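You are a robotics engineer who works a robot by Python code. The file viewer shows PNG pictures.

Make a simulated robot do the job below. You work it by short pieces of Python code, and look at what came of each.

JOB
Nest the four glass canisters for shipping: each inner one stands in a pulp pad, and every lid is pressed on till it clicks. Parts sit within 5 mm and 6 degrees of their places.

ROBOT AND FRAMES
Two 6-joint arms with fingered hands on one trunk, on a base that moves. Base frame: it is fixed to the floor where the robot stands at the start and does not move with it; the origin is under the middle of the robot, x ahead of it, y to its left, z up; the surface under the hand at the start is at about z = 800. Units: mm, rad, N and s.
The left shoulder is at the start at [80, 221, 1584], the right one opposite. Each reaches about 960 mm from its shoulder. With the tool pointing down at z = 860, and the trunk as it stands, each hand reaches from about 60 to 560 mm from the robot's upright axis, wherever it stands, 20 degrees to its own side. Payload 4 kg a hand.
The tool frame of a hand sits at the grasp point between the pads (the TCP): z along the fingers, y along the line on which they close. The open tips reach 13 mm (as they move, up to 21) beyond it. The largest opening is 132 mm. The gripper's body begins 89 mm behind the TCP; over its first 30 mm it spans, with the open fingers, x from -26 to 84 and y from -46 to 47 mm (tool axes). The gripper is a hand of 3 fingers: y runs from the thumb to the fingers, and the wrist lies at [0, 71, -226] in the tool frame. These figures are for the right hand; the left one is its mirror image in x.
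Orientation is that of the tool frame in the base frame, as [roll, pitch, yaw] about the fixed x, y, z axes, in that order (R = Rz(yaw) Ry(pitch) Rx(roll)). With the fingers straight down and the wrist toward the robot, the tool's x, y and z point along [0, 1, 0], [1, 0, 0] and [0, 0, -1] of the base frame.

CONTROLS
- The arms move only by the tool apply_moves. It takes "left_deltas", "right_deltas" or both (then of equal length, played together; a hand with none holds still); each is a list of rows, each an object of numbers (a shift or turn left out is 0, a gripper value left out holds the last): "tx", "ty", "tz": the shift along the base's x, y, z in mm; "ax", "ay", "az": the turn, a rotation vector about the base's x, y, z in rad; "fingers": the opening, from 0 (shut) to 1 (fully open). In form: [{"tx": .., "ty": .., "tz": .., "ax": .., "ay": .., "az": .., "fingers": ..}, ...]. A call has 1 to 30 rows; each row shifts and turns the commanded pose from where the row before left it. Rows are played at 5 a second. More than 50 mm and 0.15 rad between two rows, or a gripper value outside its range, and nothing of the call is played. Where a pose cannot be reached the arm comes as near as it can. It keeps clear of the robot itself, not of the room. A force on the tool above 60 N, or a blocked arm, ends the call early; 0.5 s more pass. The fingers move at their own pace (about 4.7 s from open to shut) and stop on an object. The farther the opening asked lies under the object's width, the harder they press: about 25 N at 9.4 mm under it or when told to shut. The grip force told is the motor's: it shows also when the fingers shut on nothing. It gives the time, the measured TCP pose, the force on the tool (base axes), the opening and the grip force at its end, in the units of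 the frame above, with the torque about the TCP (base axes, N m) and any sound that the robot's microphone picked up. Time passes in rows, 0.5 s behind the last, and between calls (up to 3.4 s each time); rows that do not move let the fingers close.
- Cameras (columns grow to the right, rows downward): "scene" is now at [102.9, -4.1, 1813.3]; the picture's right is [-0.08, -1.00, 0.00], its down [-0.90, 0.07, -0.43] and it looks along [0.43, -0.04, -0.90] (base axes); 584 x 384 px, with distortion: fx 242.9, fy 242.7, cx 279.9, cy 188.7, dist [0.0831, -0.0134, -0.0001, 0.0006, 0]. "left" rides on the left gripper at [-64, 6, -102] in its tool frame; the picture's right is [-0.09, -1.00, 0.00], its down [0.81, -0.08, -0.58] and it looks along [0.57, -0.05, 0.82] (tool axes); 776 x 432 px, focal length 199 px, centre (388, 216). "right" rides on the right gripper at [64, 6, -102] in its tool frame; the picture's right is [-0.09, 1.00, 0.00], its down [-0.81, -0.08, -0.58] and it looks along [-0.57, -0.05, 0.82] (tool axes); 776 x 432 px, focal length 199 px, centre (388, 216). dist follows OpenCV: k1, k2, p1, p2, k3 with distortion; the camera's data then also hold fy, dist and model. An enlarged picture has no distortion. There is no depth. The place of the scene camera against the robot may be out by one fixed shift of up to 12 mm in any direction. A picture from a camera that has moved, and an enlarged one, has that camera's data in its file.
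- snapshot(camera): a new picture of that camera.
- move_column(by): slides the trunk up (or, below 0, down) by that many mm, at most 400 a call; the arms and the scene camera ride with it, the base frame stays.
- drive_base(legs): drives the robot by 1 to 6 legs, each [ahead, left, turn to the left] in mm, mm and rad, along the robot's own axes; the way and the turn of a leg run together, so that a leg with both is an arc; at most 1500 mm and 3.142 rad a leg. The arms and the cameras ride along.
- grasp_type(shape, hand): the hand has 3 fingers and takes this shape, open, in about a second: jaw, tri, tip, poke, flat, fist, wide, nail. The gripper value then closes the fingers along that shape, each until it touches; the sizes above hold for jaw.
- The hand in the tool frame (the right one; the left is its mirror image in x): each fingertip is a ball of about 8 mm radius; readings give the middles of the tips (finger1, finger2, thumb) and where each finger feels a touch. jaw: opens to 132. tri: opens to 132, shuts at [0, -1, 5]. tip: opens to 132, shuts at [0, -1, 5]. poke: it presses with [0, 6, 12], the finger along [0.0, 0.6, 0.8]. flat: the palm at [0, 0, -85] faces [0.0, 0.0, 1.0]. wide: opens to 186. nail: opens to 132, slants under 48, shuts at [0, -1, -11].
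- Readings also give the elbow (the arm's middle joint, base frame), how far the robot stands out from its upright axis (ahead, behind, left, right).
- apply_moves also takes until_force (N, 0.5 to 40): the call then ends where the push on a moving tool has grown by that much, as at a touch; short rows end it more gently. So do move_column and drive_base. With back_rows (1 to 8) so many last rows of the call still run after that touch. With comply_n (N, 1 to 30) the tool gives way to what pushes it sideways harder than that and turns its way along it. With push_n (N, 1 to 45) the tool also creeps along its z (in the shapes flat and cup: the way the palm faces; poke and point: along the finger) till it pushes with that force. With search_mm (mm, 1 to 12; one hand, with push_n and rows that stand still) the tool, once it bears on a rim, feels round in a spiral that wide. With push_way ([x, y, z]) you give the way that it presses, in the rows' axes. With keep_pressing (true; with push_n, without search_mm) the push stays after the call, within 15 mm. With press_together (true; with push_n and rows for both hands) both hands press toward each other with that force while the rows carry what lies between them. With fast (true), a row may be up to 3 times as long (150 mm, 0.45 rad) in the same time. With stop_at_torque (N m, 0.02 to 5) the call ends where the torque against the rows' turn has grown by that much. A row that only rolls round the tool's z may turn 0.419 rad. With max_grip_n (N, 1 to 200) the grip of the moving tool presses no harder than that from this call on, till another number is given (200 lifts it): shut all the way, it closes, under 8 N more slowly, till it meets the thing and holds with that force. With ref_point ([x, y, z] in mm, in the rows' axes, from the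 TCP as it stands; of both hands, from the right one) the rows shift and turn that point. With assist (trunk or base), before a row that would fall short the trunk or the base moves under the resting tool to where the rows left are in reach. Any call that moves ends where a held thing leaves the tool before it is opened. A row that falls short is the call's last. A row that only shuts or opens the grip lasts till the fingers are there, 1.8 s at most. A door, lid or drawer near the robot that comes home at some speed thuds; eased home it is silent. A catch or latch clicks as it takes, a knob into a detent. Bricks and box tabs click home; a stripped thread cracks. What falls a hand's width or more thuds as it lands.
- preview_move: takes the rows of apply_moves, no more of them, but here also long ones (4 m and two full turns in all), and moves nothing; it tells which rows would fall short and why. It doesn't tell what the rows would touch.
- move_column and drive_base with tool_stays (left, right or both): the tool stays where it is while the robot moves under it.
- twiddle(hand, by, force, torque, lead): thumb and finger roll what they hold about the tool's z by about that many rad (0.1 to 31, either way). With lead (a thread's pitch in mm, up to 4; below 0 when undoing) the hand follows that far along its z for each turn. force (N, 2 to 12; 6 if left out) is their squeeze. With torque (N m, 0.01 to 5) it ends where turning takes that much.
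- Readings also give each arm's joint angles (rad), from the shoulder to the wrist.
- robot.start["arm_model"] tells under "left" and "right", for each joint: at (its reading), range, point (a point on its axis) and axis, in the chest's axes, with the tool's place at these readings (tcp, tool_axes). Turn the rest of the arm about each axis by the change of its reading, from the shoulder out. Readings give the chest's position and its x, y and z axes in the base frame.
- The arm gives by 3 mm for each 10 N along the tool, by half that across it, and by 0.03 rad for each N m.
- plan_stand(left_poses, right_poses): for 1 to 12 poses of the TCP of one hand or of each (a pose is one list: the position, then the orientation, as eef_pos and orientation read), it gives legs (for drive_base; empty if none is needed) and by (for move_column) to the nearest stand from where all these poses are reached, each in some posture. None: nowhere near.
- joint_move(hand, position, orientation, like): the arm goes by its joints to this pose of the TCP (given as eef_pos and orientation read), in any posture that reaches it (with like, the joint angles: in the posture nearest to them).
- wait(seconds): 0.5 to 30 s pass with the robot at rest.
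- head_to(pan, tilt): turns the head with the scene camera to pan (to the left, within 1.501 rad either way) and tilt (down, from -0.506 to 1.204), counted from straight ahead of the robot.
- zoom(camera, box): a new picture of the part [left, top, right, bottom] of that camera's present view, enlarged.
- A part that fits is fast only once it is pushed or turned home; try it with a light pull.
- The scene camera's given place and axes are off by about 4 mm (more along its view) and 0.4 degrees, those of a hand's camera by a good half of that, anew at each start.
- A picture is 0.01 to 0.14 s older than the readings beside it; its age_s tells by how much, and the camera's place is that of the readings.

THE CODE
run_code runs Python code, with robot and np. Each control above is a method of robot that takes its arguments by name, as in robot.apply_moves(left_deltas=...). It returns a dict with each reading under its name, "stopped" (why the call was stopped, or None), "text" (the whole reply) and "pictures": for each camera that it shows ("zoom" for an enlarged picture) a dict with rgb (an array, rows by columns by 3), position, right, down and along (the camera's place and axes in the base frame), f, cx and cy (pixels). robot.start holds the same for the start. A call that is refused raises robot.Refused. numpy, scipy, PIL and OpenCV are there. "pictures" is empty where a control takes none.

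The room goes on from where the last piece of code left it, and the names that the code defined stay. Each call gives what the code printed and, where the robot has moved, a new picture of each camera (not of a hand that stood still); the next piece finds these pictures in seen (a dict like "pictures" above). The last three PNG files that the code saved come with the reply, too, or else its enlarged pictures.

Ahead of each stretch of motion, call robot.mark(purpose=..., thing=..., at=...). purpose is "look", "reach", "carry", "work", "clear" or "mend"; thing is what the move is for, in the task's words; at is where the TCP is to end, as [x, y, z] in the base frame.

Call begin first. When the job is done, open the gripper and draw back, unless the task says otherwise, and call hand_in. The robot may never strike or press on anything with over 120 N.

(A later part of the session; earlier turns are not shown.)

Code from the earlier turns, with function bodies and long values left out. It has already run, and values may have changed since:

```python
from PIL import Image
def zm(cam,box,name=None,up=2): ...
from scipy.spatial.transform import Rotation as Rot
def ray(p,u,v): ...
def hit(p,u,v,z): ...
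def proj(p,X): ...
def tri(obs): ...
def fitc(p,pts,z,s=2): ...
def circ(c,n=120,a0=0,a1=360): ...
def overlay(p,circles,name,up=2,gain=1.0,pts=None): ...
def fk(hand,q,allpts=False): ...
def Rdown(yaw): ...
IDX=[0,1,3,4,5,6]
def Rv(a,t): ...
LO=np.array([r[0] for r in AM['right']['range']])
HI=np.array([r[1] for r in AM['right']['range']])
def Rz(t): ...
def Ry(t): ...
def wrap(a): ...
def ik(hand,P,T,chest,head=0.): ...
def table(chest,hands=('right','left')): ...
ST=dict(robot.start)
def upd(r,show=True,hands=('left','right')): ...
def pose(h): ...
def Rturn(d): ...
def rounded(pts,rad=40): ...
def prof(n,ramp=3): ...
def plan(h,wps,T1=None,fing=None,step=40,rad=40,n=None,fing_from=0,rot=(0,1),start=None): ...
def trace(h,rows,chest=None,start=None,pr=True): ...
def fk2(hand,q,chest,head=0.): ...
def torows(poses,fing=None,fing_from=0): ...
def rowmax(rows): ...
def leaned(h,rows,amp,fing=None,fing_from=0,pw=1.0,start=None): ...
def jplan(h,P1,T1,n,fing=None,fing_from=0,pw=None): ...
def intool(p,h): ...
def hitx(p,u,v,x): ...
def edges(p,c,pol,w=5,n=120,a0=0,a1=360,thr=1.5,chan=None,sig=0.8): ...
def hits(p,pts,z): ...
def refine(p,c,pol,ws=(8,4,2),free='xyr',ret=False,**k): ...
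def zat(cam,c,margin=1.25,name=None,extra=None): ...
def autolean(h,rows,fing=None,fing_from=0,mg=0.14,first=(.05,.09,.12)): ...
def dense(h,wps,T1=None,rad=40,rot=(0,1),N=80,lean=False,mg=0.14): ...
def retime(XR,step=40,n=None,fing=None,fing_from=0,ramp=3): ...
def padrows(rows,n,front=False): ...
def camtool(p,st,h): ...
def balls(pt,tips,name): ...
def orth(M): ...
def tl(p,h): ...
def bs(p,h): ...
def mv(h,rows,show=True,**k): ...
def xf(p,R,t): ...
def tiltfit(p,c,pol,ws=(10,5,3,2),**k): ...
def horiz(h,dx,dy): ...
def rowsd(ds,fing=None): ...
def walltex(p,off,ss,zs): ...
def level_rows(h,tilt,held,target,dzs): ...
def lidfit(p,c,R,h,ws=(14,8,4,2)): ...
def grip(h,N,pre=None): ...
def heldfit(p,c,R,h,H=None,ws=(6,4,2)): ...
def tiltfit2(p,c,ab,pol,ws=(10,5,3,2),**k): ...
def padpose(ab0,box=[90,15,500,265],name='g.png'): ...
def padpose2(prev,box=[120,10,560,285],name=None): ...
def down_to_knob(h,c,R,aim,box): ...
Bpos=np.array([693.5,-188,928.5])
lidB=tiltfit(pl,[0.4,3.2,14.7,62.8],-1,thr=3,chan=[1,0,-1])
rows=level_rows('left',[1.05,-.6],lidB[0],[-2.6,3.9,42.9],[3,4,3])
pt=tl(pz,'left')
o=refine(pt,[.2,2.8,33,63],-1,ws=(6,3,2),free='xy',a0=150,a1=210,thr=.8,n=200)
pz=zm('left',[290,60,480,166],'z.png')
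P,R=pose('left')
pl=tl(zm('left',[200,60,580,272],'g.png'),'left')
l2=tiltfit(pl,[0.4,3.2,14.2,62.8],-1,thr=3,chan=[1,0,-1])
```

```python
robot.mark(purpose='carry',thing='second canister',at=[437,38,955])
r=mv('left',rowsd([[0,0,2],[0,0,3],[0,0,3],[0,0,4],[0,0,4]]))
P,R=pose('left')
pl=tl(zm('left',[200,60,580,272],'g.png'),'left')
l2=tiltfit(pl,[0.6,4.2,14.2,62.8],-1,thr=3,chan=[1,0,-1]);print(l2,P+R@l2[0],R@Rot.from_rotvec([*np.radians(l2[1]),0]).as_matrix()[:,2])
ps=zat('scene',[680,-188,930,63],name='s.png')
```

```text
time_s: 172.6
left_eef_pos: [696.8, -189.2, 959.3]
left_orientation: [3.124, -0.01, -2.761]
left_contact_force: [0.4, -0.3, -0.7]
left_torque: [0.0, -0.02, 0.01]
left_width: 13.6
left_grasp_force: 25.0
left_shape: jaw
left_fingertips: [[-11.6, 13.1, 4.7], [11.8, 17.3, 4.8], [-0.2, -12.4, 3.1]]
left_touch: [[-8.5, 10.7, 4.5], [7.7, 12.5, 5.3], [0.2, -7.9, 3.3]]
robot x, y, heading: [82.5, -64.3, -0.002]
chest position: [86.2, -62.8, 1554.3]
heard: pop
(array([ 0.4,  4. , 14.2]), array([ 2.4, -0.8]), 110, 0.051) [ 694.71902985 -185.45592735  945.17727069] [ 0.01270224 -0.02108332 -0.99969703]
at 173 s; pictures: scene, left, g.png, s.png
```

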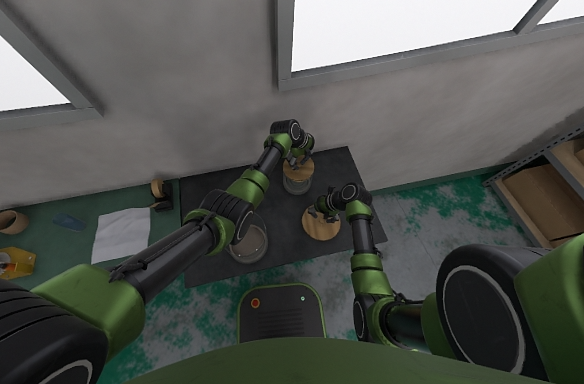

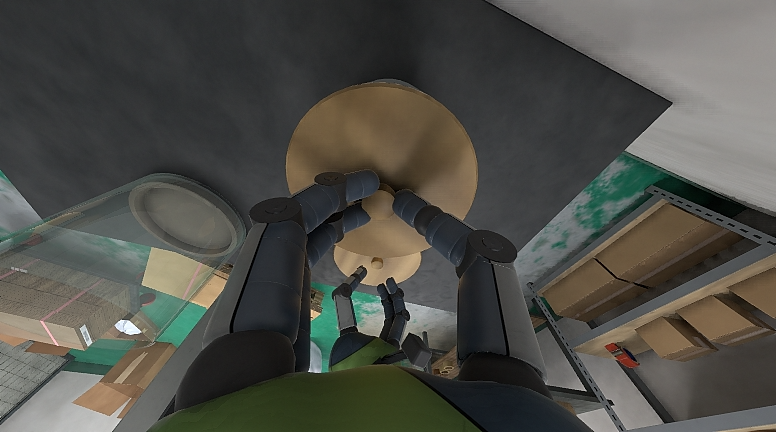

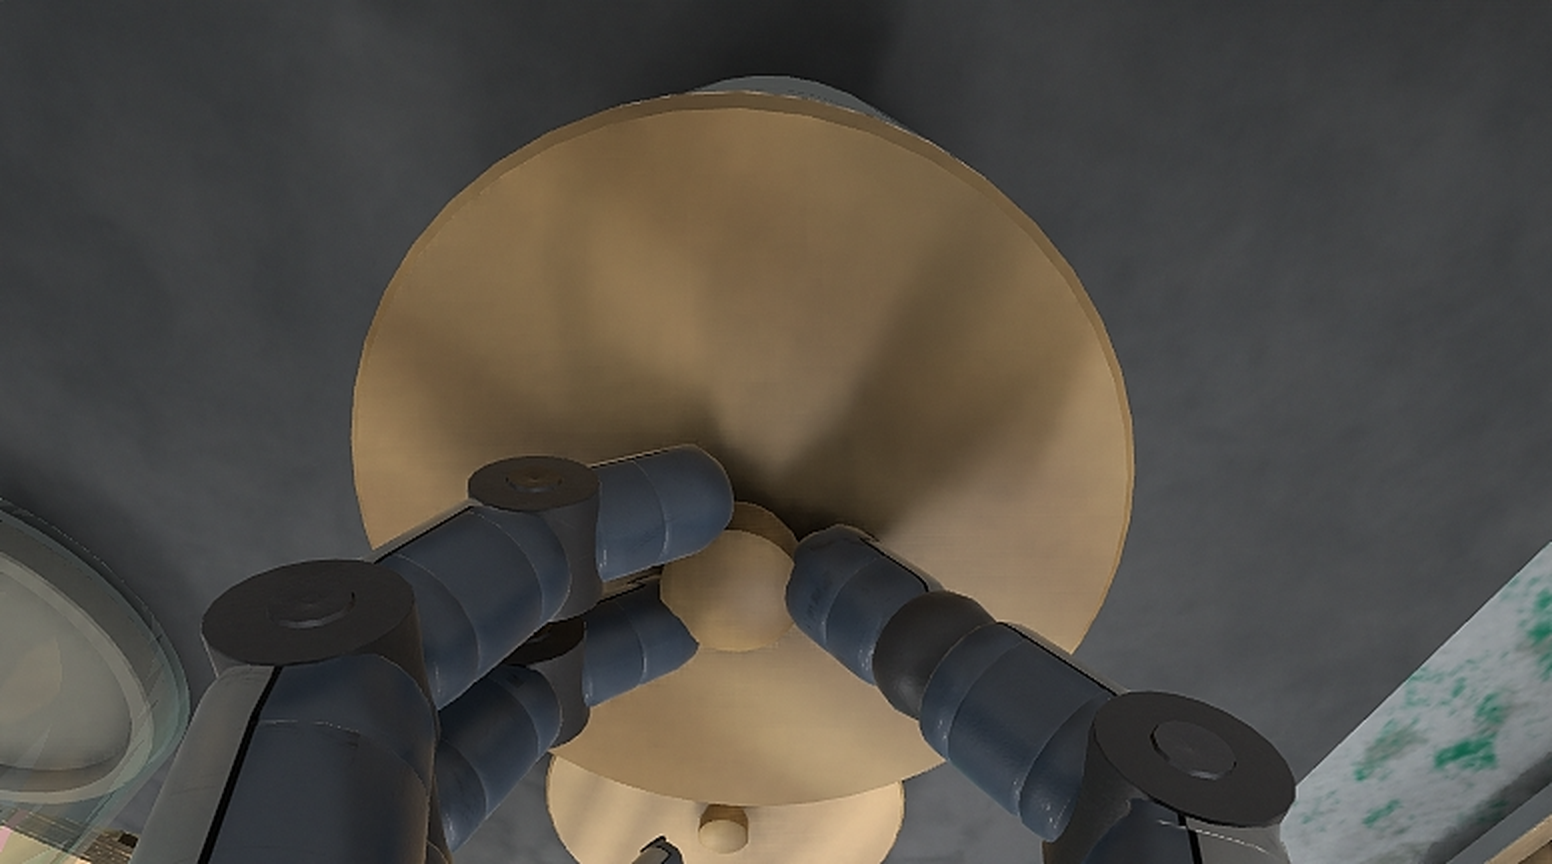

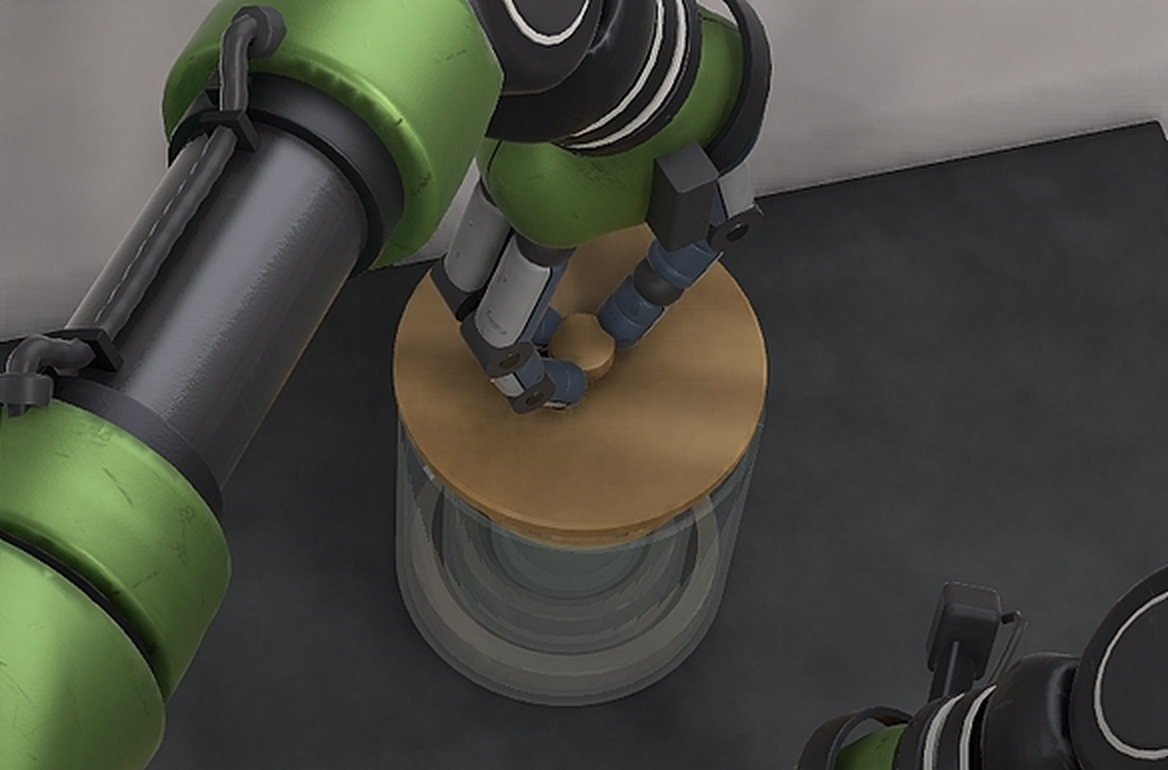

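```python
robot.mark(purpose='mend',thing='lid of the second canister',at=[697,-191,946])
P,R=pose('left')
rows=level_rows('left',l2[1],l2[0],R.T@(np.array([694.3,-187.3,928])-P),[-4,-5,-4])
r=mv('left',rows)
P,R=pose('left')
pl=tl(zm('left',[200,60,580,272],'g.png'),'left')
lidB=tiltfit(pl,[0.4,4,14.2,62.8],-1,thr=3,chan=[1,0,-1]);print(lidB,P+R@lidB[0],R@Rot.from_rotvec([*np.radians(lidB[1]),0]).as_matrix()[:,2])
pz=zm('left',[290,60,480,166],'z.png');pt=tl(pz,'left');pb=bs(pz,'left')
overlay(pb,[[695.5,-187.4,928,63],[695.5,-187.4,803,63]],'o.png',gain=1.7)
```

```text
gap 17.3 shift [-0.2 -2.1] turn deg [1.2 0.7 0. ]
time_s: 173.6
left_eef_pos: [697.0, -190.2, 973.0]
left_orientation: [3.099, -0.015, -2.759]
left_contact_force: [0.9, 0.1, -1.5]
left_torque: [-0.03, -0.06, -0.01]
left_width: 13.6
left_grasp_force: 25.0
left_shape: jaw
left_fingertips: [[-11.6, 13.1, 4.7], [11.8, 17.3, 4.8], [-0.2, -12.4, 3.1]]
left_touch: [[-7.6, 10.6, 3.8], [7.8, 12.9, 4.1], [0.2, -7.0, 4.4]]
robot x, y, heading: [82.6, -64.3, -0.002]
chest position: [85.8, -62.7, 1554.3]
(array([ 0.5,  4. , 14.2]), array([ 2.3, -0.8]), 108, 0.054) [ 694.6234797  -186.19678053  958.99227409] [-0.00187942  0.00188164 -0.99999646]
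at 174 s; pictures: scene, left, g.png, z.png, o.png
```

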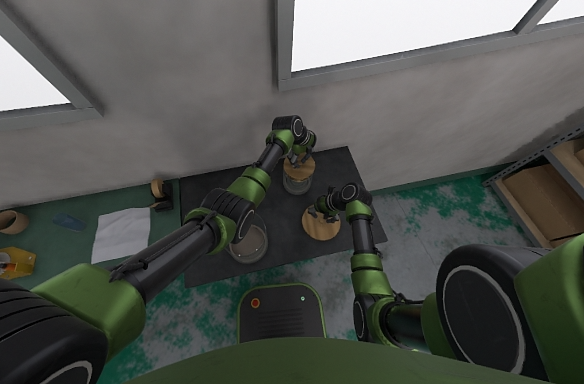

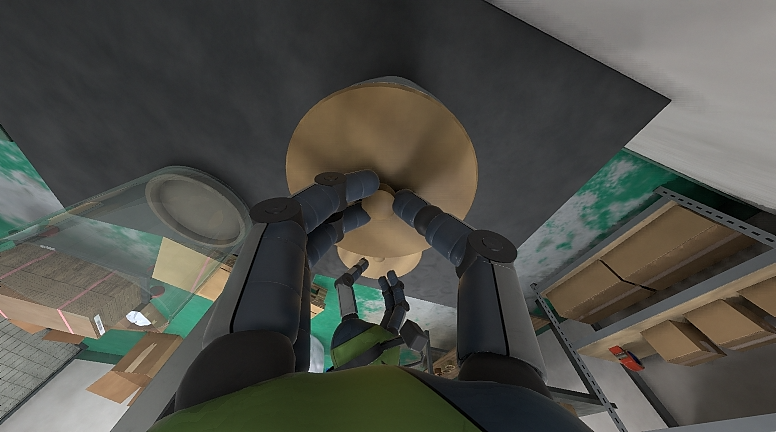

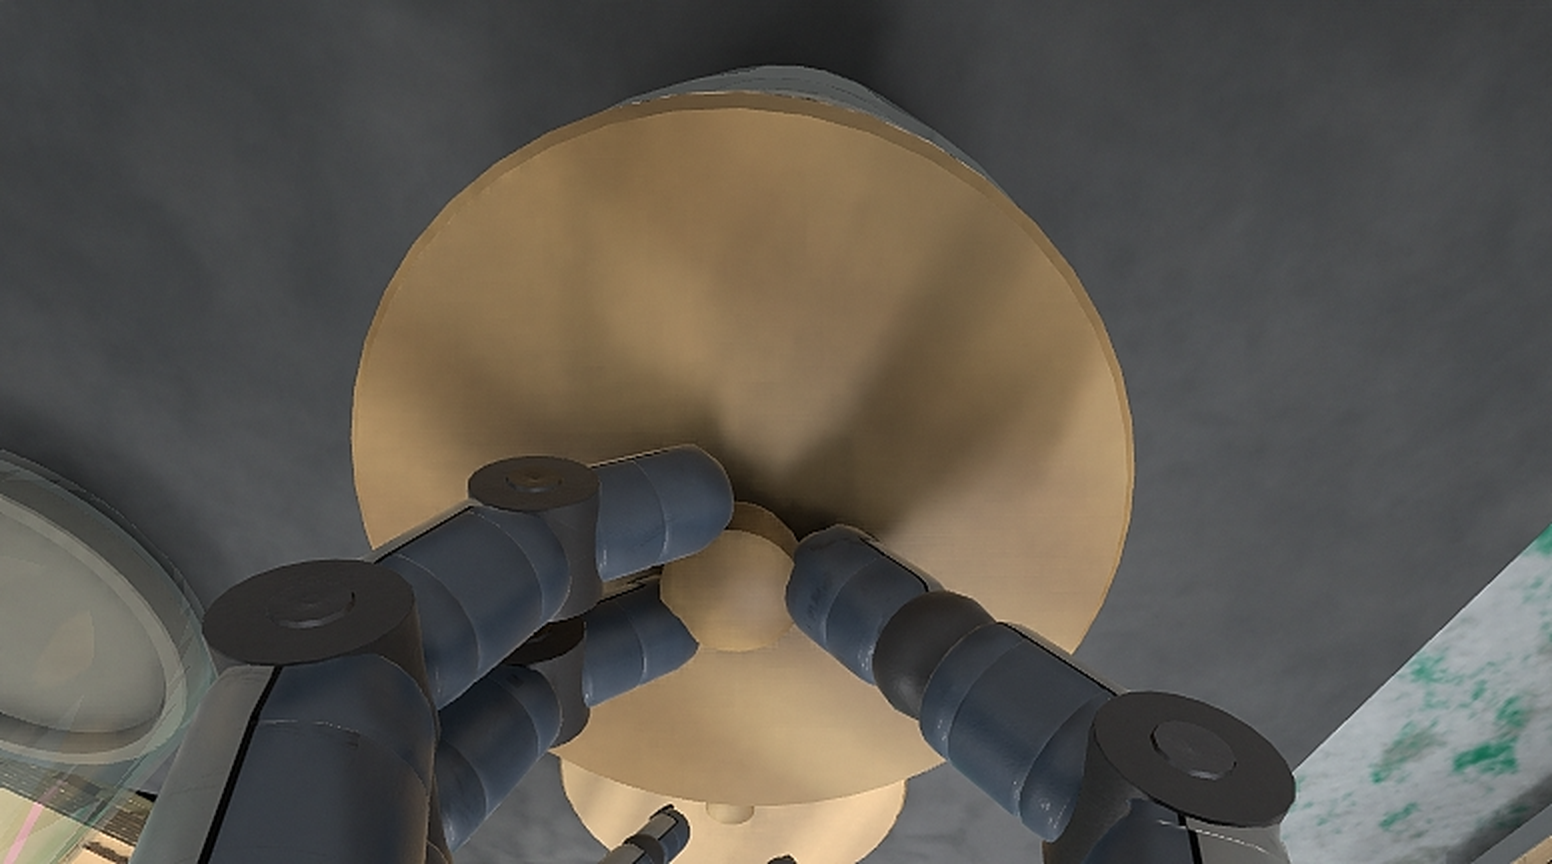

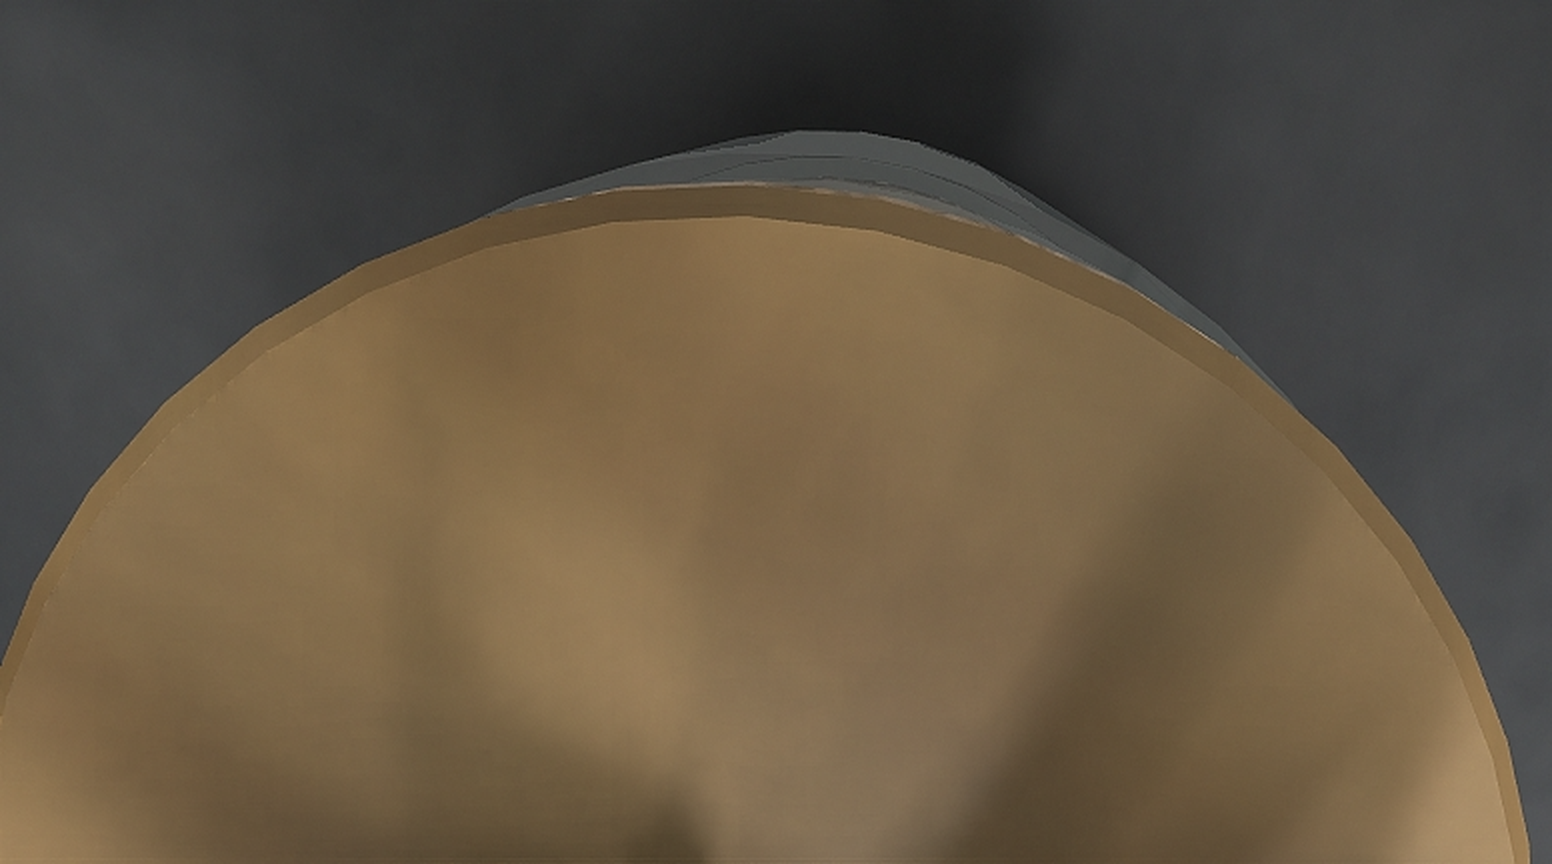

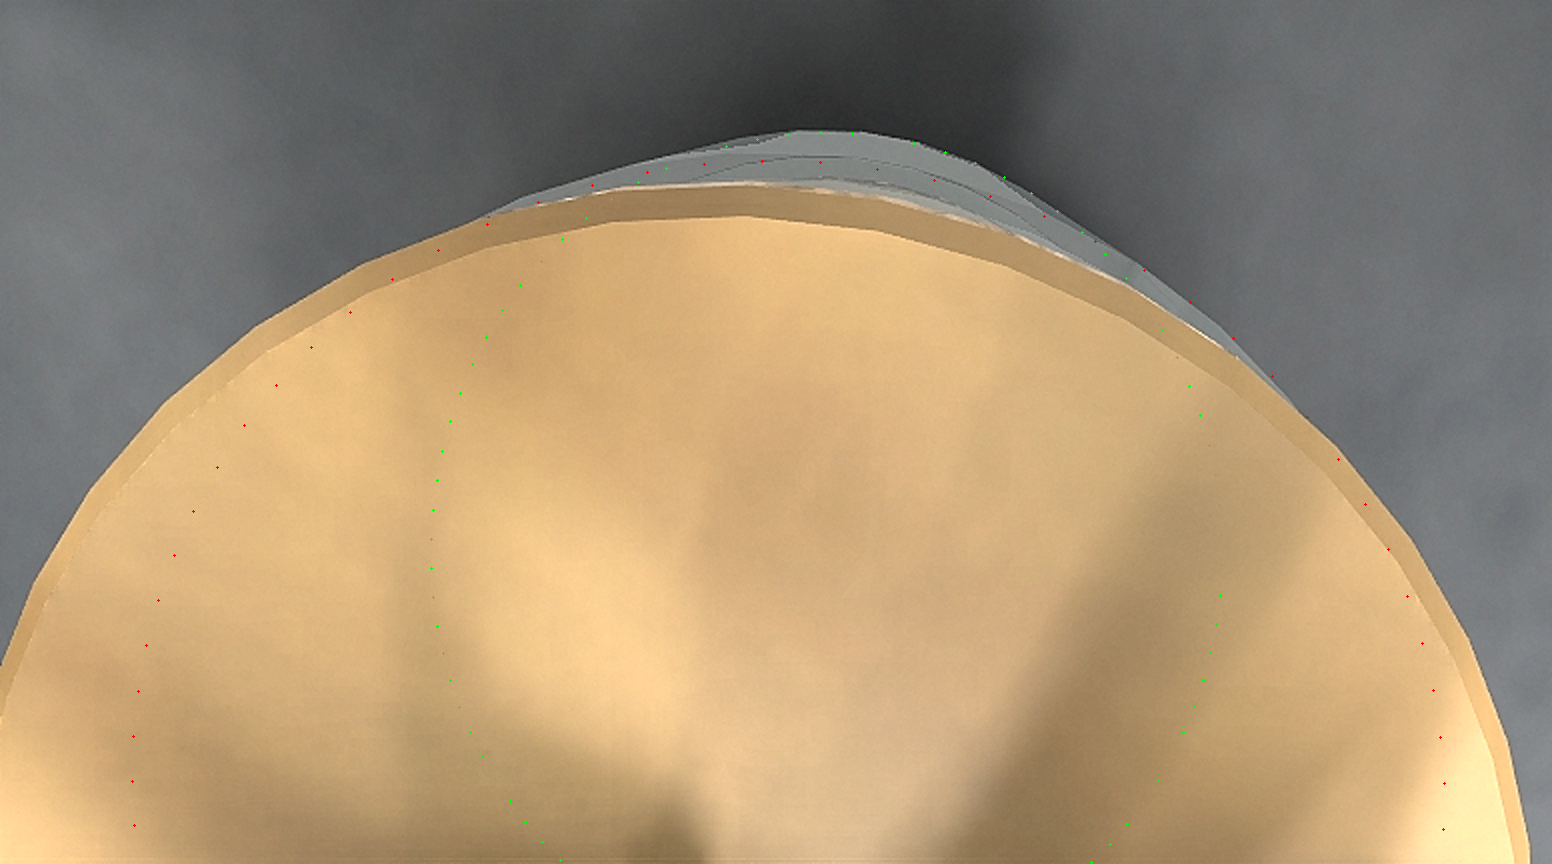

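```python
r=mv('left',rowsd([[1.0,.1,-4]]+[[0,0,-5]]*3+[[0,0,-3]]+[[0,0,-2]]*4),until_force=4,show=False)
def rd(h,r):
    print(ST['time_s'],ST[h+'_eef_pos'],ST[h+'_contact_force'],r.get(h+'_mean force'),ST[h+'_torque'],r.get('heard'),(r['stopped'] or '')[:30])
rd('left',r)
assert ST['left_eef_pos'][2]<951
robot.mark(purpose='work',thing='lid of the second canister',at=[697,-191,946])
for i in range(9):
    r=mv('left',[dict(tz=-1.5)],show=False);rd('left',r)
    if ST['left_contact_force'][2]>29: break
print([l for l in r['text'].split('\n') if 'heard' in l], list(r.keys()))
```

```text
176.0 [697.6, -191.5, 949.0] [-1.0, 1.5, 0.2] None [0.03, -0.02, 0.01] None stopped in row 9 (left hand): 
176.5 [697.4, -191.6, 948.8] [0.3, 2.2, 3.4] None [0.06, 0.0, -0.02] None 
177.1 [697.6, -191.8, 948.6] [-2.0, 3.0, 6.8] None [0.05, 0.0, -0.02] None 
177.6 [697.2, -193.1, 947.6] [-3.2, 2.6, 10.0] None [0.05, 0.04, 0.01] None 
178.1 [699.5, -192.6, 947.8] [-2.3, 2.3, 11.8] None [0.04, 0.03, -0.02] None 
178.6 [698.3, -192.3, 946.6] [-4.6, 1.7, 12.7] None [0.05, 0.02, 0.05] snap 
179.0 [698.4, -192.3, 946.6] [-6.1, 2.3, 14.1] None [0.05, 0.0, 0.01] None 
179.5 [698.4, -192.3, 946.5] [-4.8, 3.3, 16.8] None [0.16, -0.05, 0.03] None 
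179.9 [698.4, -192.5, 946.5] [-5.3, 4.0, 19.4] None [0.12, 0.09, 0.01] None 
180.5 [698.5, -192.4, 946.4] [-7.0, 2.7, 22.6] None [0.12, 0.07, 0.02] None 
[] ['stopped', 'text', 'time_s', 'left_eef_pos', 'left_orientation', 'left_contact_force', 'left_torque', 'left_width', 'left_grasp_force', 'left_shape', 'left_fingertips', 'left_touch', 'left_joint angles', 'left_elbow', 'right_eef_pos', 'right_orientation', 'right_contact_force', 'right_torque', 'right_width', 'right_grasp_force', 'right_shape', 'right_fingertips', 'right_joint angles', 'right_elbow', "left joints allow a turn about the tool's z of", 'trunk travel left (down, up)', 'robot x, y, heading', 'stands out', 'chest position', 'chest axes', 'head pan, tilt', 'pictures']
at 180 s; pictures: scene, left
```

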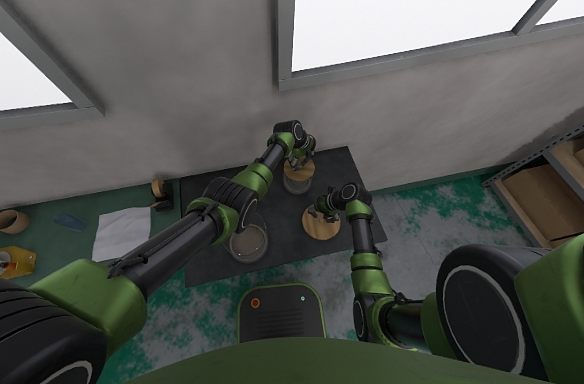

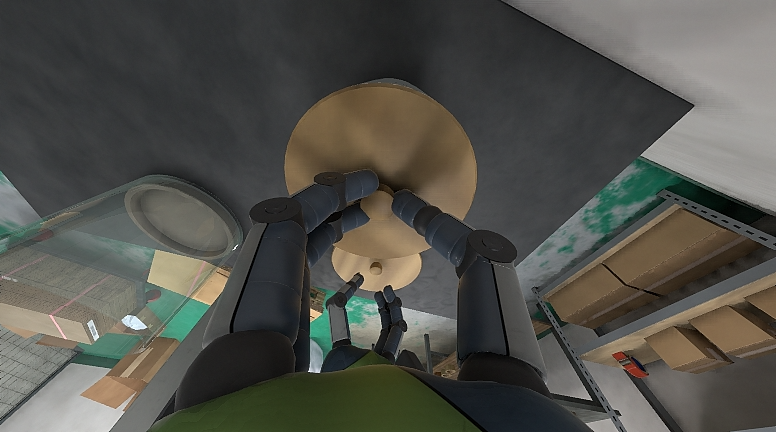

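```python
r=mv('left',rowsd([[0,0,4],[0,0,4],[0,0,3]]),show=False);rd('left',r)
for i in range(12):
    r=mv('left',[dict(tz=1.0)],show=False);rd('left',r)
    if r.get('heard') or ST['left_eef_pos'][2]>950.5: break
```

```text
181.4 [698.3, -192.0, 946.9] [-0.2, 0.3, 1.1] None [0.07, 0.02, 0.01] None 
181.9 [698.2, -191.9, 947.0] [1.1, 0.2, -0.2] None [0.06, 0.01, 0.04] None 
182.2 [698.2, -191.8, 947.1] [1.3, 0.4, -2.2] None [0.05, 0.0, 0.04] None 
182.7 [697.7, -191.8, 946.9] [0.8, -0.4, -4.1] None [0.03, 0.02, 0.0] None 
183.1 [697.7, -191.8, 947.0] [-0.3, -0.4, -4.6] None [0.01, -0.02, 0.02] None 
184.1 [700.5, -192.4, 950.1] [0.8, 0.1, -1.3] None [0.01, 0.02, -0.02] pop
at 184 s; pictures: scene, left
```

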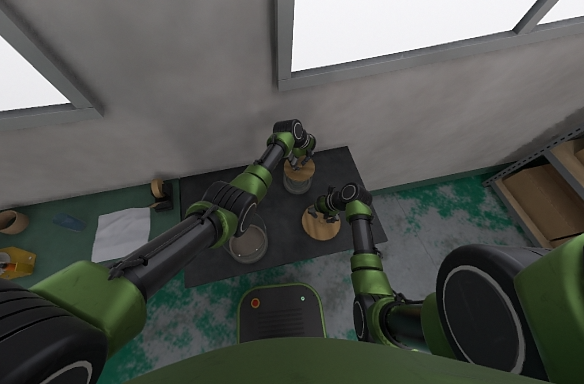

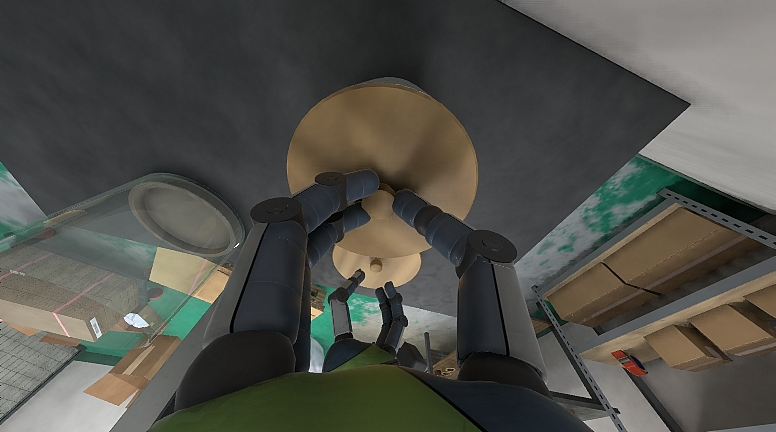

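```python
ch=np.array(ST['chest position']);print(ch,ST['trunk travel left (down, up)'],LO,HI,IDX)
def pair(c,th,rad):
    y=np.array([np.cos(np.radians(th)),np.sin(np.radians(th)),0]);c=np.array(c,float)
    return (c+rad*y,Rturn(th)),(c-rad*y,Rturn(th-180))
pts=[[694,-187.5,919],[694,-187.5,1010],[650,-148,1090],[565,-73,1097],[436,42,1097],[436,42,1000],[436,42,926]]
for rad in (92,110):
 for dz in (-30,0,30):
  print('rad',rad,'trunk',dz)
  for th in (60,70,80,90,100,110,120):
    o=[]
    for c in pts:
        l,r_=pair(c,th,rad);o.append('%5.2f/%5.2f'%(ik('left',*l,ch+[0,0,dz])[1],ik('right',*r_,ch+[0,0,dz])[1]))
    print(th,'  '.join(o))
```

```text
[  84.9  -63.  1553.7] [-807.0, 33.0] [-1.8675  -1.15192  0.       0.03491 -2.86234 -2.00713 -3.00197] [1.8675  2.16421 0.      2.56563 2.86234 2.00713 3.00197] [0, 1, 3, 4, 5, 6]
rad 92 trunk -30
60 -0.30/ 0.66   0.40/ 0.45   0.05/ 0.28  -0.15/ 0.32  -0.40/ 0.09  -0.20/ 0.15  -0.03/ 0.20
70 -0.06/ 0.56   0.41/ 0.36   0.11/ 0.20  -0.08/ 0.24  -0.32/ 0.21  -0.12/ 0.41   0.05/ 0.49
80  0.62/ 0.48   0.45/ 0.28   0.18/ 0.11   0.00/ 0.15  -0.23/ 0.25  -0.02/ 0.46   0.14/ 0.66
90  0.74/ 0.41   0.52/ 0.20   0.25/ 0.03   0.09/ 0.06  -0.14/ 0.24   0.08/ 0.49   0.25/ 0.67
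100  0.82/ 0.35   0.59/ 0.13   0.33/-0.04   0.18/-0.03  -0.04/ 0.14   0.20/ 0.37   0.37/ 0.55
110  0.84/ 0.34   0.67/ 0.08   0.40/-0.11   0.26/-0.11   0.07/ 0.05   0.30/ 0.26   0.50/ 0.43
120  0.61/-0.03   0.49/ 0.05   0.41/-0.17   0.35/-0.18   0.01/-0.04   0.24/ 0.16   0.46/ 0.32
rad 92 trunk 0
60 -0.46/ 0.73  -0.01/ 0.52   0.11/ 0.35  -0.10/ 0.40  -0.34/ 0.11  -0.13/ 0.17   0.04/ 0.22
70 -0.22/ 0.64   0.49/ 0.43   0.17/ 0.26  -0.02/ 0.31  -0.26/ 0.27  -0.05/ 0.44   0.12/ 0.53
80  0.30/ 0.55   0.52/ 0.34   0.24/ 0.17   0.06/ 0.22  -0.17/ 0.31   0.04/ 0.53   0.21/ 0.75
90  0.69/ 0.49   0.59/ 0.26   0.32/ 0.09   0.15/ 0.12  -0.07/ 0.32   0.15/ 0.56   0.31/ 0.74
100  0.88/ 0.45   0.66/ 0.20   0.40/ 0.01   0.25/ 0.03   0.04/ 0.21   0.27/ 0.44   0.43/ 0.61
110  0.90/ 0.29   0.74/ 0.15   0.47/-0.06   0.34/-0.05   0.13/ 0.12   0.38/ 0.33   0.57/ 0.50
120  0.66/-0.19   0.53/ 0.13   0.45/-0.12   0.41/-0.13   0.08/ 0.02   0.33/ 0.23   0.55/ 0.39
rad 92 trunk 30
60 -0.62/ 0.81  -0.15/ 0.59   0.17/ 0.42  -0.04/ 0.46  -0.28/ 0.13  -0.06/ 0.19   0.11/ 0.25
70 -0.39/ 0.71   0.50/ 0.49   0.23/ 0.33   0.04/ 0.39  -0.20/ 0.33   0.02/ 0.47   0.19/ 0.57
80 -0.16/ 0.63   0.60/ 0.41   0.30/ 0.24   0.12/ 0.29  -0.11/ 0.37   0.11/ 0.62   0.28/ 0.83
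90  0.43/ 0.58   0.66/ 0.33   0.38/ 0.15   0.22/ 0.19  -0.00/ 0.40   0.22/ 0.64   0.38/ 0.81
100  0.71/ 0.41   0.74/ 0.27   0.46/ 0.07   0.32/ 0.09   0.11/ 0.29   0.33/ 0.51   0.50/ 0.68
110  0.88/-0.16   0.79/ 0.24   0.54/ 0.00   0.42/ 0.01   0.20/ 0.18   0.46/ 0.40   0.63/ 0.56
120  0.72/-0.36   0.56/ 0.24   0.48/-0.06   0.47/-0.07   0.15/ 0.08   0.41/ 0.29   0.65/ 0.46
rad 110 trunk -30
60 -0.34/ 0.63   0.41/ 0.43   0.04/ 0.26  -0.17/ 0.31  -0.42/ 0.11  -0.22/ 0.17  -0.05/ 0.23
70 -0.07/ 0.54   0.39/ 0.34   0.09/ 0.17  -0.10/ 0.21  -0.35/ 0.17  -0.15/ 0.38   0.02/ 0.53
80  0.65/ 0.45   0.43/ 0.25   0.16/ 0.09  -0.02/ 0.12  -0.27/ 0.22  -0.06/ 0.43   0.11/ 0.63
90  0.71/ 0.39   0.49/ 0.18   0.23/ 0.01   0.06/ 0.03  -0.18/ 0.21   0.04/ 0.46   0.20/ 0.64
100  0.78/ 0.35   0.57/ 0.12   0.31/-0.06   0.15/-0.05  -0.08/ 0.11   0.15/ 0.34   0.32/ 0.51
110  0.85/ 0.36   0.64/ 0.08   0.38/-0.12   0.24/-0.13   0.04/ 0.02   0.28/ 0.23   0.45/ 0.40
120  0.62/-0.12   0.50/ 0.06   0.43/-0.18   0.32/-0.20  -0.00/-0.07   0.23/ 0.13   0.45/ 0.29
rad 110 trunk 0
60 -0.49/ 0.71  -0.05/ 0.49   0.10/ 0.33  -0.12/ 0.37  -0.36/ 0.13  -0.16/ 0.19   0.02/ 0.25
70 -0.23/ 0.61   0.47/ 0.40   0.15/ 0.24  -0.04/ 0.29  -0.29/ 0.23  -0.08/ 0.46   0.09/ 0.57
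80  0.36/ 0.53   0.50/ 0.32   0.22/ 0.15   0.04/ 0.19  -0.21/ 0.28   0.01/ 0.51   0.17/ 0.72
90  0.74/ 0.47   0.56/ 0.24   0.29/ 0.07   0.13/ 0.10  -0.11/ 0.29   0.11/ 0.54   0.27/ 0.71
100  0.87/ 0.45   0.64/ 0.19   0.37/-0.00   0.22/ 0.01  -0.01/ 0.19   0.22/ 0.41   0.39/ 0.58
110  0.91/-0.05   0.72/ 0.16   0.45/-0.07   0.32/-0.07   0.12/ 0.09   0.35/ 0.30   0.52/ 0.46
120  0.67/-0.28   0.54/ 0.16   0.46/-0.12   0.38/-0.14   0.06/-0.01   0.32/ 0.20   0.54/ 0.36
rad 110 trunk 30
60 -0.65/ 0.78  -0.18/ 0.56   0.16/ 0.40  -0.06/ 0.43  -0.30/ 0.15  -0.09/ 0.22   0.09/ 0.28
70 -0.40/ 0.68   0.49/ 0.47   0.21/ 0.30   0.01/ 0.36  -0.23/ 0.29  -0.01/ 0.51   0.16/ 0.62
80 -0.14/ 0.61   0.58/ 0.38   0.28/ 0.21   0.10/ 0.26  -0.14/ 0.34   0.07/ 0.59   0.24/ 0.81
90  0.51/ 0.57   0.63/ 0.31   0.35/ 0.13   0.19/ 0.16  -0.04/ 0.37   0.17/ 0.61   0.34/ 0.78
100  0.78/ 0.25   0.71/ 0.26   0.44/ 0.05   0.29/ 0.07   0.07/ 0.26   0.29/ 0.48   0.45/ 0.65
110  0.95/-0.23   0.79/ 0.24   0.52/-0.01   0.39/-0.01   0.19/ 0.15   0.42/ 0.37   0.58/ 0.53
120  0.73/-0.45   0.58/ 0.30   0.50/-0.06   0.44/-0.09   0.14/ 0.06   0.40/ 0.26   0.64/ 0.43
at 184 s; pictures: none, as the robot has not moved
```

```python
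TH=np.array([0,-47.,4.])   # thumb tip at opening 76
def pair(c,th,lam,rt=52.):
    y=np.array([np.cos(np.radians(th)),np.sin(np.radians(th)),0]);c=np.array(c,float);Q=Rv(y,-np.radians(lam))
    Tl_,Tr_=Q@Rturn(th),Q@Rturn(th-180)
    return (c+rt*y-Tl_@TH,Tl_),(c-rt*y-Tr_@TH,Tr_)
pts=[[694,-187.5,916],[694,-187.5,1010],[650,-148,1090],[565,-73,1097],[436,42,1097],[436,42,1000],[436,42,923]]
for lam in (10,15,20):
  print('lean',lam)
  for th in (85,90,95,100,105):
    o=[]
    for c in pts:
        l,r_=pair(c,th,lam,56);o.append('%5.2f/%5.2f'%(ik('left',*l,ch)[1],ik('right',*r_,ch)[1]))
    print(th,'  '.join(o))
l,r_=pair(pts[0],97,15);print(l,r_)
for c in pts:
    l,r_=pair(c,97,15,56);print(np.round(ik('left',*l,ch)[0],2),np.round(ik('right',*r_,ch)[0],2))
Image.fromarray(robot.start['pictures']['right']['rgb']).resize((1552,864),Image.LANCZOS).save('r0.png')
```

```text
lean 10
85  0.85/ 0.59   0.62/ 0.37   0.35/ 0.22   0.20/ 0.27  -0.03/ 0.24   0.19/ 0.47   0.36/ 0.69
90  0.89/ 0.54   0.66/ 0.33   0.40/ 0.17   0.25/ 0.22   0.03/ 0.27   0.25/ 0.49   0.42/ 0.72
95  0.94/ 0.51   0.70/ 0.29   0.44/ 0.13   0.30/ 0.17   0.09/ 0.30   0.32/ 0.52   0.49/ 0.74
100  0.98/ 0.48   0.74/ 0.25   0.48/ 0.09   0.35/ 0.12   0.11/ 0.33   0.35/ 0.55   0.56/ 0.76
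105  1.03/ 0.45   0.78/ 0.22   0.52/ 0.04   0.39/ 0.07   0.08/ 0.27   0.33/ 0.51   0.56/ 0.69
lean 15
85  0.90/ 0.64   0.67/ 0.43   0.41/ 0.28   0.27/ 0.35   0.04/ 0.22   0.26/ 0.45   0.42/ 0.68
90  0.95/ 0.59   0.72/ 0.38   0.46/ 0.23   0.32/ 0.29   0.10/ 0.24   0.33/ 0.47   0.49/ 0.69
95  1.00/ 0.55   0.76/ 0.34   0.50/ 0.18   0.38/ 0.24   0.11/ 0.26   0.36/ 0.49   0.57/ 0.72
100  1.05/ 0.51   0.81/ 0.29   0.54/ 0.14   0.39/ 0.18   0.08/ 0.29   0.33/ 0.52   0.57/ 0.74
105  1.03/ 0.48   0.85/ 0.26   0.58/ 0.09   0.36/ 0.13   0.05/ 0.32   0.31/ 0.55   0.54/ 0.77
lean 20
85  0.97/ 0.70   0.74/ 0.50   0.48/ 0.35   0.35/ 0.37   0.11/ 0.20   0.32/ 0.44   0.48/ 0.67
90  1.02/ 0.65   0.79/ 0.44   0.53/ 0.30   0.40/ 0.37   0.12/ 0.21   0.37/ 0.45   0.56/ 0.68
95  1.07/ 0.60   0.83/ 0.39   0.57/ 0.25   0.38/ 0.31   0.09/ 0.23   0.34/ 0.47   0.58/ 0.70
100  1.13/ 0.55   0.88/ 0.34   0.61/ 0.20   0.35/ 0.26   0.06/ 0.26   0.32/ 0.49   0.56/ 0.72
105  1.04/ 0.51   0.91/ 0.30   0.64/ 0.15   0.33/ 0.20   0.03/ 0.29   0.30/ 0.52   0.54/ 0.75
(array([680.90737561, -89.36409942, 919.86370331]), array([[-9.58725962e-01, -1.21869343e-01,  2.56889847e-01],
       [-1.17716746e-01,  9.92546152e-01,  3.15421071e-02],
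       [-2.58819045e-01,  1.47902462e-16, -9.65925826e-01]])) (array([ 705.03750561, -285.88823744,  919.86370331]), array([[ 9.58725962e-01,  1.21869343e-01,  2.56889847e-01],
       [ 1.17716746e-01, -9.92546152e-01,  3.15421071e-02],
       [ 2.58819045e-01,  1.30379356e-16, -9.65925826e-01]]))
[-0.38  0.31  0.    1.16  0.6  -0.99  1.76] [ 0.17  0.36  0.    1.09  0.74 -1.47  1.1 ]
[-0.38  0.3   0.    1.46  0.52 -1.23  1.93] [ 0.17  0.34  0.    1.4   0.74 -1.69  1.3 ]
[-0.33  0.2   0.    1.84  0.52 -1.49  2.03] [ 0.1   0.25  0.    1.76  0.77 -1.84  1.54]
[-0.2  -0.05  0.    2.16  0.58 -1.61  1.97] [-0.09  0.04  0.    2.05  0.73 -1.79  1.72]
[ 0.24 -0.42  0.    2.47  0.75 -1.81  1.63] [-0.55 -0.19  0.    2.29  0.53 -1.56  2.05]
[ 0.24 -0.49  0.    2.22  0.72 -1.57  1.41] [-0.55 -0.27  0.    2.06  0.55 -1.3   1.89]
[ 0.24 -0.47  0.    1.99  0.74 -1.41  1.27] [-0.55 -0.27  0.    1.84  0.6  -1.11  1.76]
at 184 s; pictures: r0.png
```

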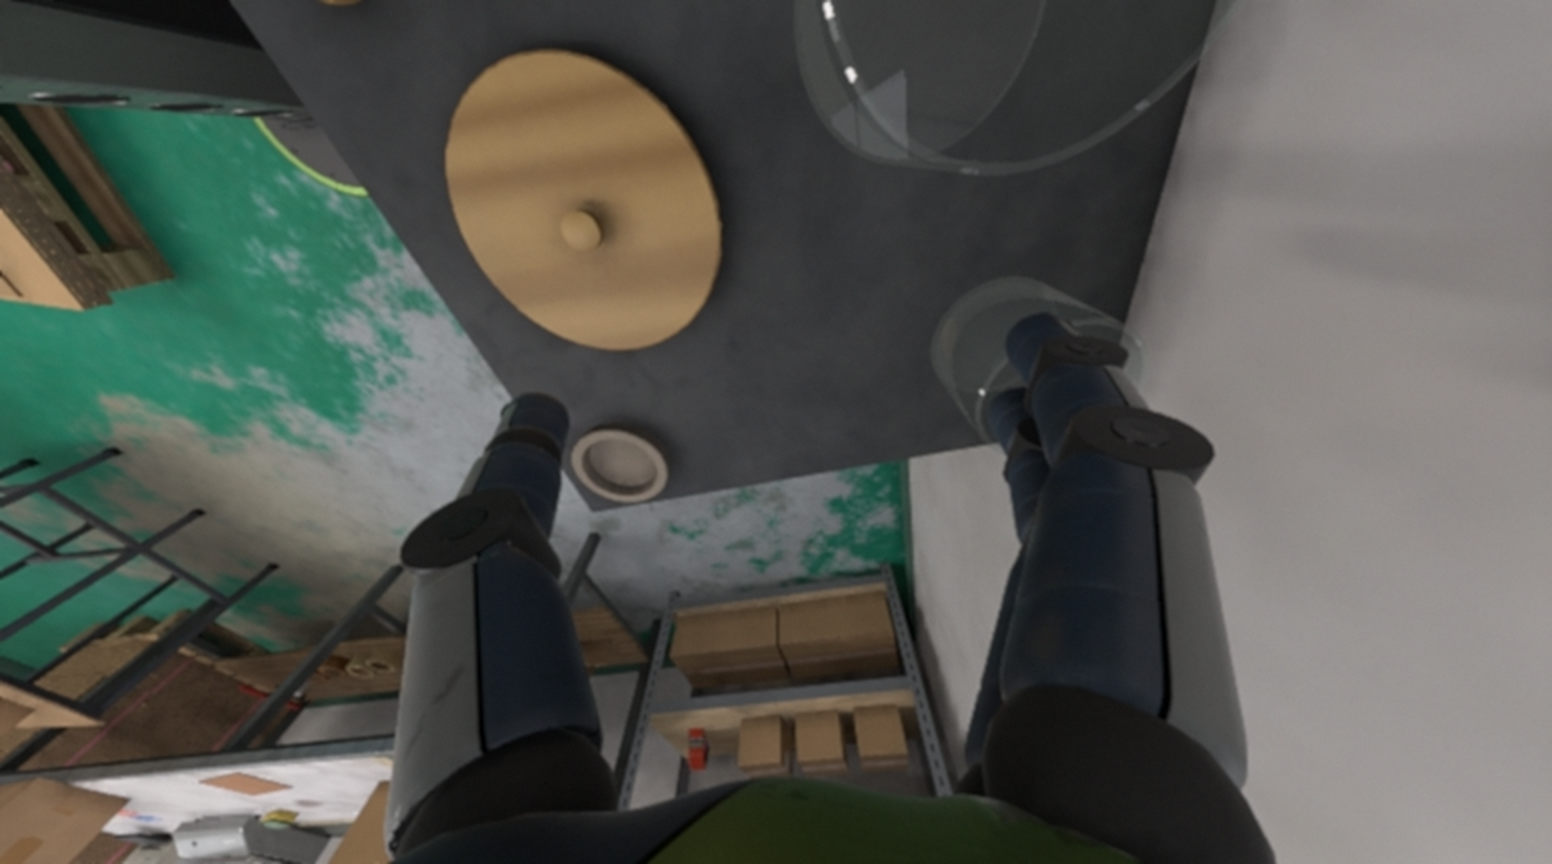

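```python
ch2=ch+[0,0,30]
for t in (100,110,120): print(t,[round(float(ik('left',Pq,Rturn(t),ch2)[1]),2) for Pq in ([612,-44,825],[600,-50,825],[436,42,945],[436,42,1010])])
for th in (90,93,96):
    o=[]
    for c in pts:
        l,r_=pair(c,th,14,56);o.append('%5.2f/%5.2f'%(ik('left',*l,ch2)[1],ik('right',*r_,ch2)[1]))
    print(th,'  '.join(o))
print(ik('left',[612,-44,825],Rturn(112),ch2))
```

```text
100 [0.62, 0.69, 0.67, 0.52]
110 [0.69, 0.76, 0.69, 0.5]
120 [0.75, 0.81, 0.67, 0.48]
90  0.89/ 0.66   0.78/ 0.44   0.51/ 0.28   0.38/ 0.35   0.16/ 0.31   0.38/ 0.56   0.54/ 0.80
93  0.93/ 0.63   0.80/ 0.41   0.54/ 0.25   0.41/ 0.31   0.20/ 0.32   0.42/ 0.57   0.58/ 0.81
96  0.97/ 0.61   0.83/ 0.38   0.57/ 0.22   0.45/ 0.28   0.18/ 0.34   0.44/ 0.58   0.63/ 0.82
(array([-0.31058205,  0.34374867,  0.        ,  0.74245452,  0.79324306,
       -0.76569003,  1.76597573]), np.float64(0.7075445235644846))
at 184 s; pictures: none, as the robot has not moved
```

```python
robot.mark(purpose='mend',thing='lid of the second canister',at=[612,-44,828])
r=upd(robot.move_column(by=30),show=False);rd('left',r);print(ST['right_eef_pos'],ST['chest position'])
pl=tl(zm('left',[200,60,580,272],'g.png'),'left');P,R=pose('left')
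lidB=tiltfit(pl,[0.4,4,14.2,62.8],-1,thr=3,chan=[1,0,-1]);print(lidB,R@Rot.from_rotvec([*np.radians(lidB[1]),0]).as_matrix()[:,2])
Tl=Rturn(112)@Rot.from_rotvec([*np.radians(-lidB[1]),0]).as_matrix()
Lr=retime(dense('left',[[612,-44,P[2]],[612,-44,836]],Tl,rad=45),step=34)
lh,rh=pair([694,-188,953],93,14,45)
Rr=retime(dense('right',[[595,-272,972],rh[0]],rh[1],rad=60),step=30,n=len(Lr),fing=76)
n=max(len(Lr),len(Rr));Lr=padrows(Lr,n);Rr=padrows(Rr,n)
trace('left',Lr);trace('right',Rr)
print(robot.preview_move(left_deltas=Lr,right_deltas=Rr)['text'])
for a,b in zip(trace('left',Lr,pr=False),trace('right',Rr,pr=False)): print(np.round(a[0]),round(np.linalg.norm(a[0][:2]-Bpos[:2])),np.round(b[0]),round(np.linalg.norm(a[0]-b[0])))
print([r_.get('fingers') for r_ in Rr])
```

```text
185.0 [698.8, -193.1, 981.7] [0.0, 0.2, -0.9] None [0.01, -0.01, -0.01] None 
[500.0, -262.8, 892.8] [84.1, -64.0, 1582.8]
(array([ 0.5,  3.9, 14.4]), array([ 3. , -0.5]), 109, 0.054) [-0.0051423  -0.00937402 -0.99994284]
12 rows, margins [0.67 0.74 0.73 0.73 0.75 0.78 0.83 0.89 0.96 0.92 0.81 0.76]
12 rows, margins [0.62 0.61 0.57 0.54 0.51 0.49 0.49 0.49 0.51 0.53 0.55 0.55]
every row is in reach
left fingertips at the last pose, as now bent (base frame): [[618.0, -27.0, 831.0], [595.0, -32.0, 831.0], [617.0, -55.0, 831.0]]
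right fingertips at the last pose, as now bent (base frame): [[711.0, -304.0, 955.0], [688.0, -305.0, 949.0], [697.0, -253.0, 953.0]]
[ 696. -187.  982.] 2 [ 504. -263.  896.] 223
[ 687. -172.  982.] 17 [ 514. -264.  904.] 211
[ 672. -148.  982.] 45 [ 529. -266.  917.] 196
[ 656. -120.  982.] 78 [ 548. -267.  933.] 190
[640. -91. 982.] 111 [ 567. -269.  947.] 195
[623. -63. 978.] 143 [ 589. -271.  957.] 212
[613. -46. 954.] 163 [ 612. -273.  963.] 228
[612. -44. 921.] 165 [ 636. -275.  965.] 236
[612. -44. 888.] 165 [ 660. -277.  962.] 249
[612. -44. 860.] 165 [ 680. -279.  959.] 264
[612. -44. 843.] 165 [ 693. -280.  958.] 274
[612. -44. 836.] 165 [ 698. -280.  957.] 279
[0.5757575757575758, 0.5757575757575758, 0.5757575757575758, 0.5757575757575758, 0.5757575757575758, 0.5757575757575758, 0.5757575757575758, 0.5757575757575758, 0.5757575757575758, 0.5757575757575758, 0.5757575757575758, 0.5757575757575758]
at 185 s; pictures: scene, right, left, g.png
```

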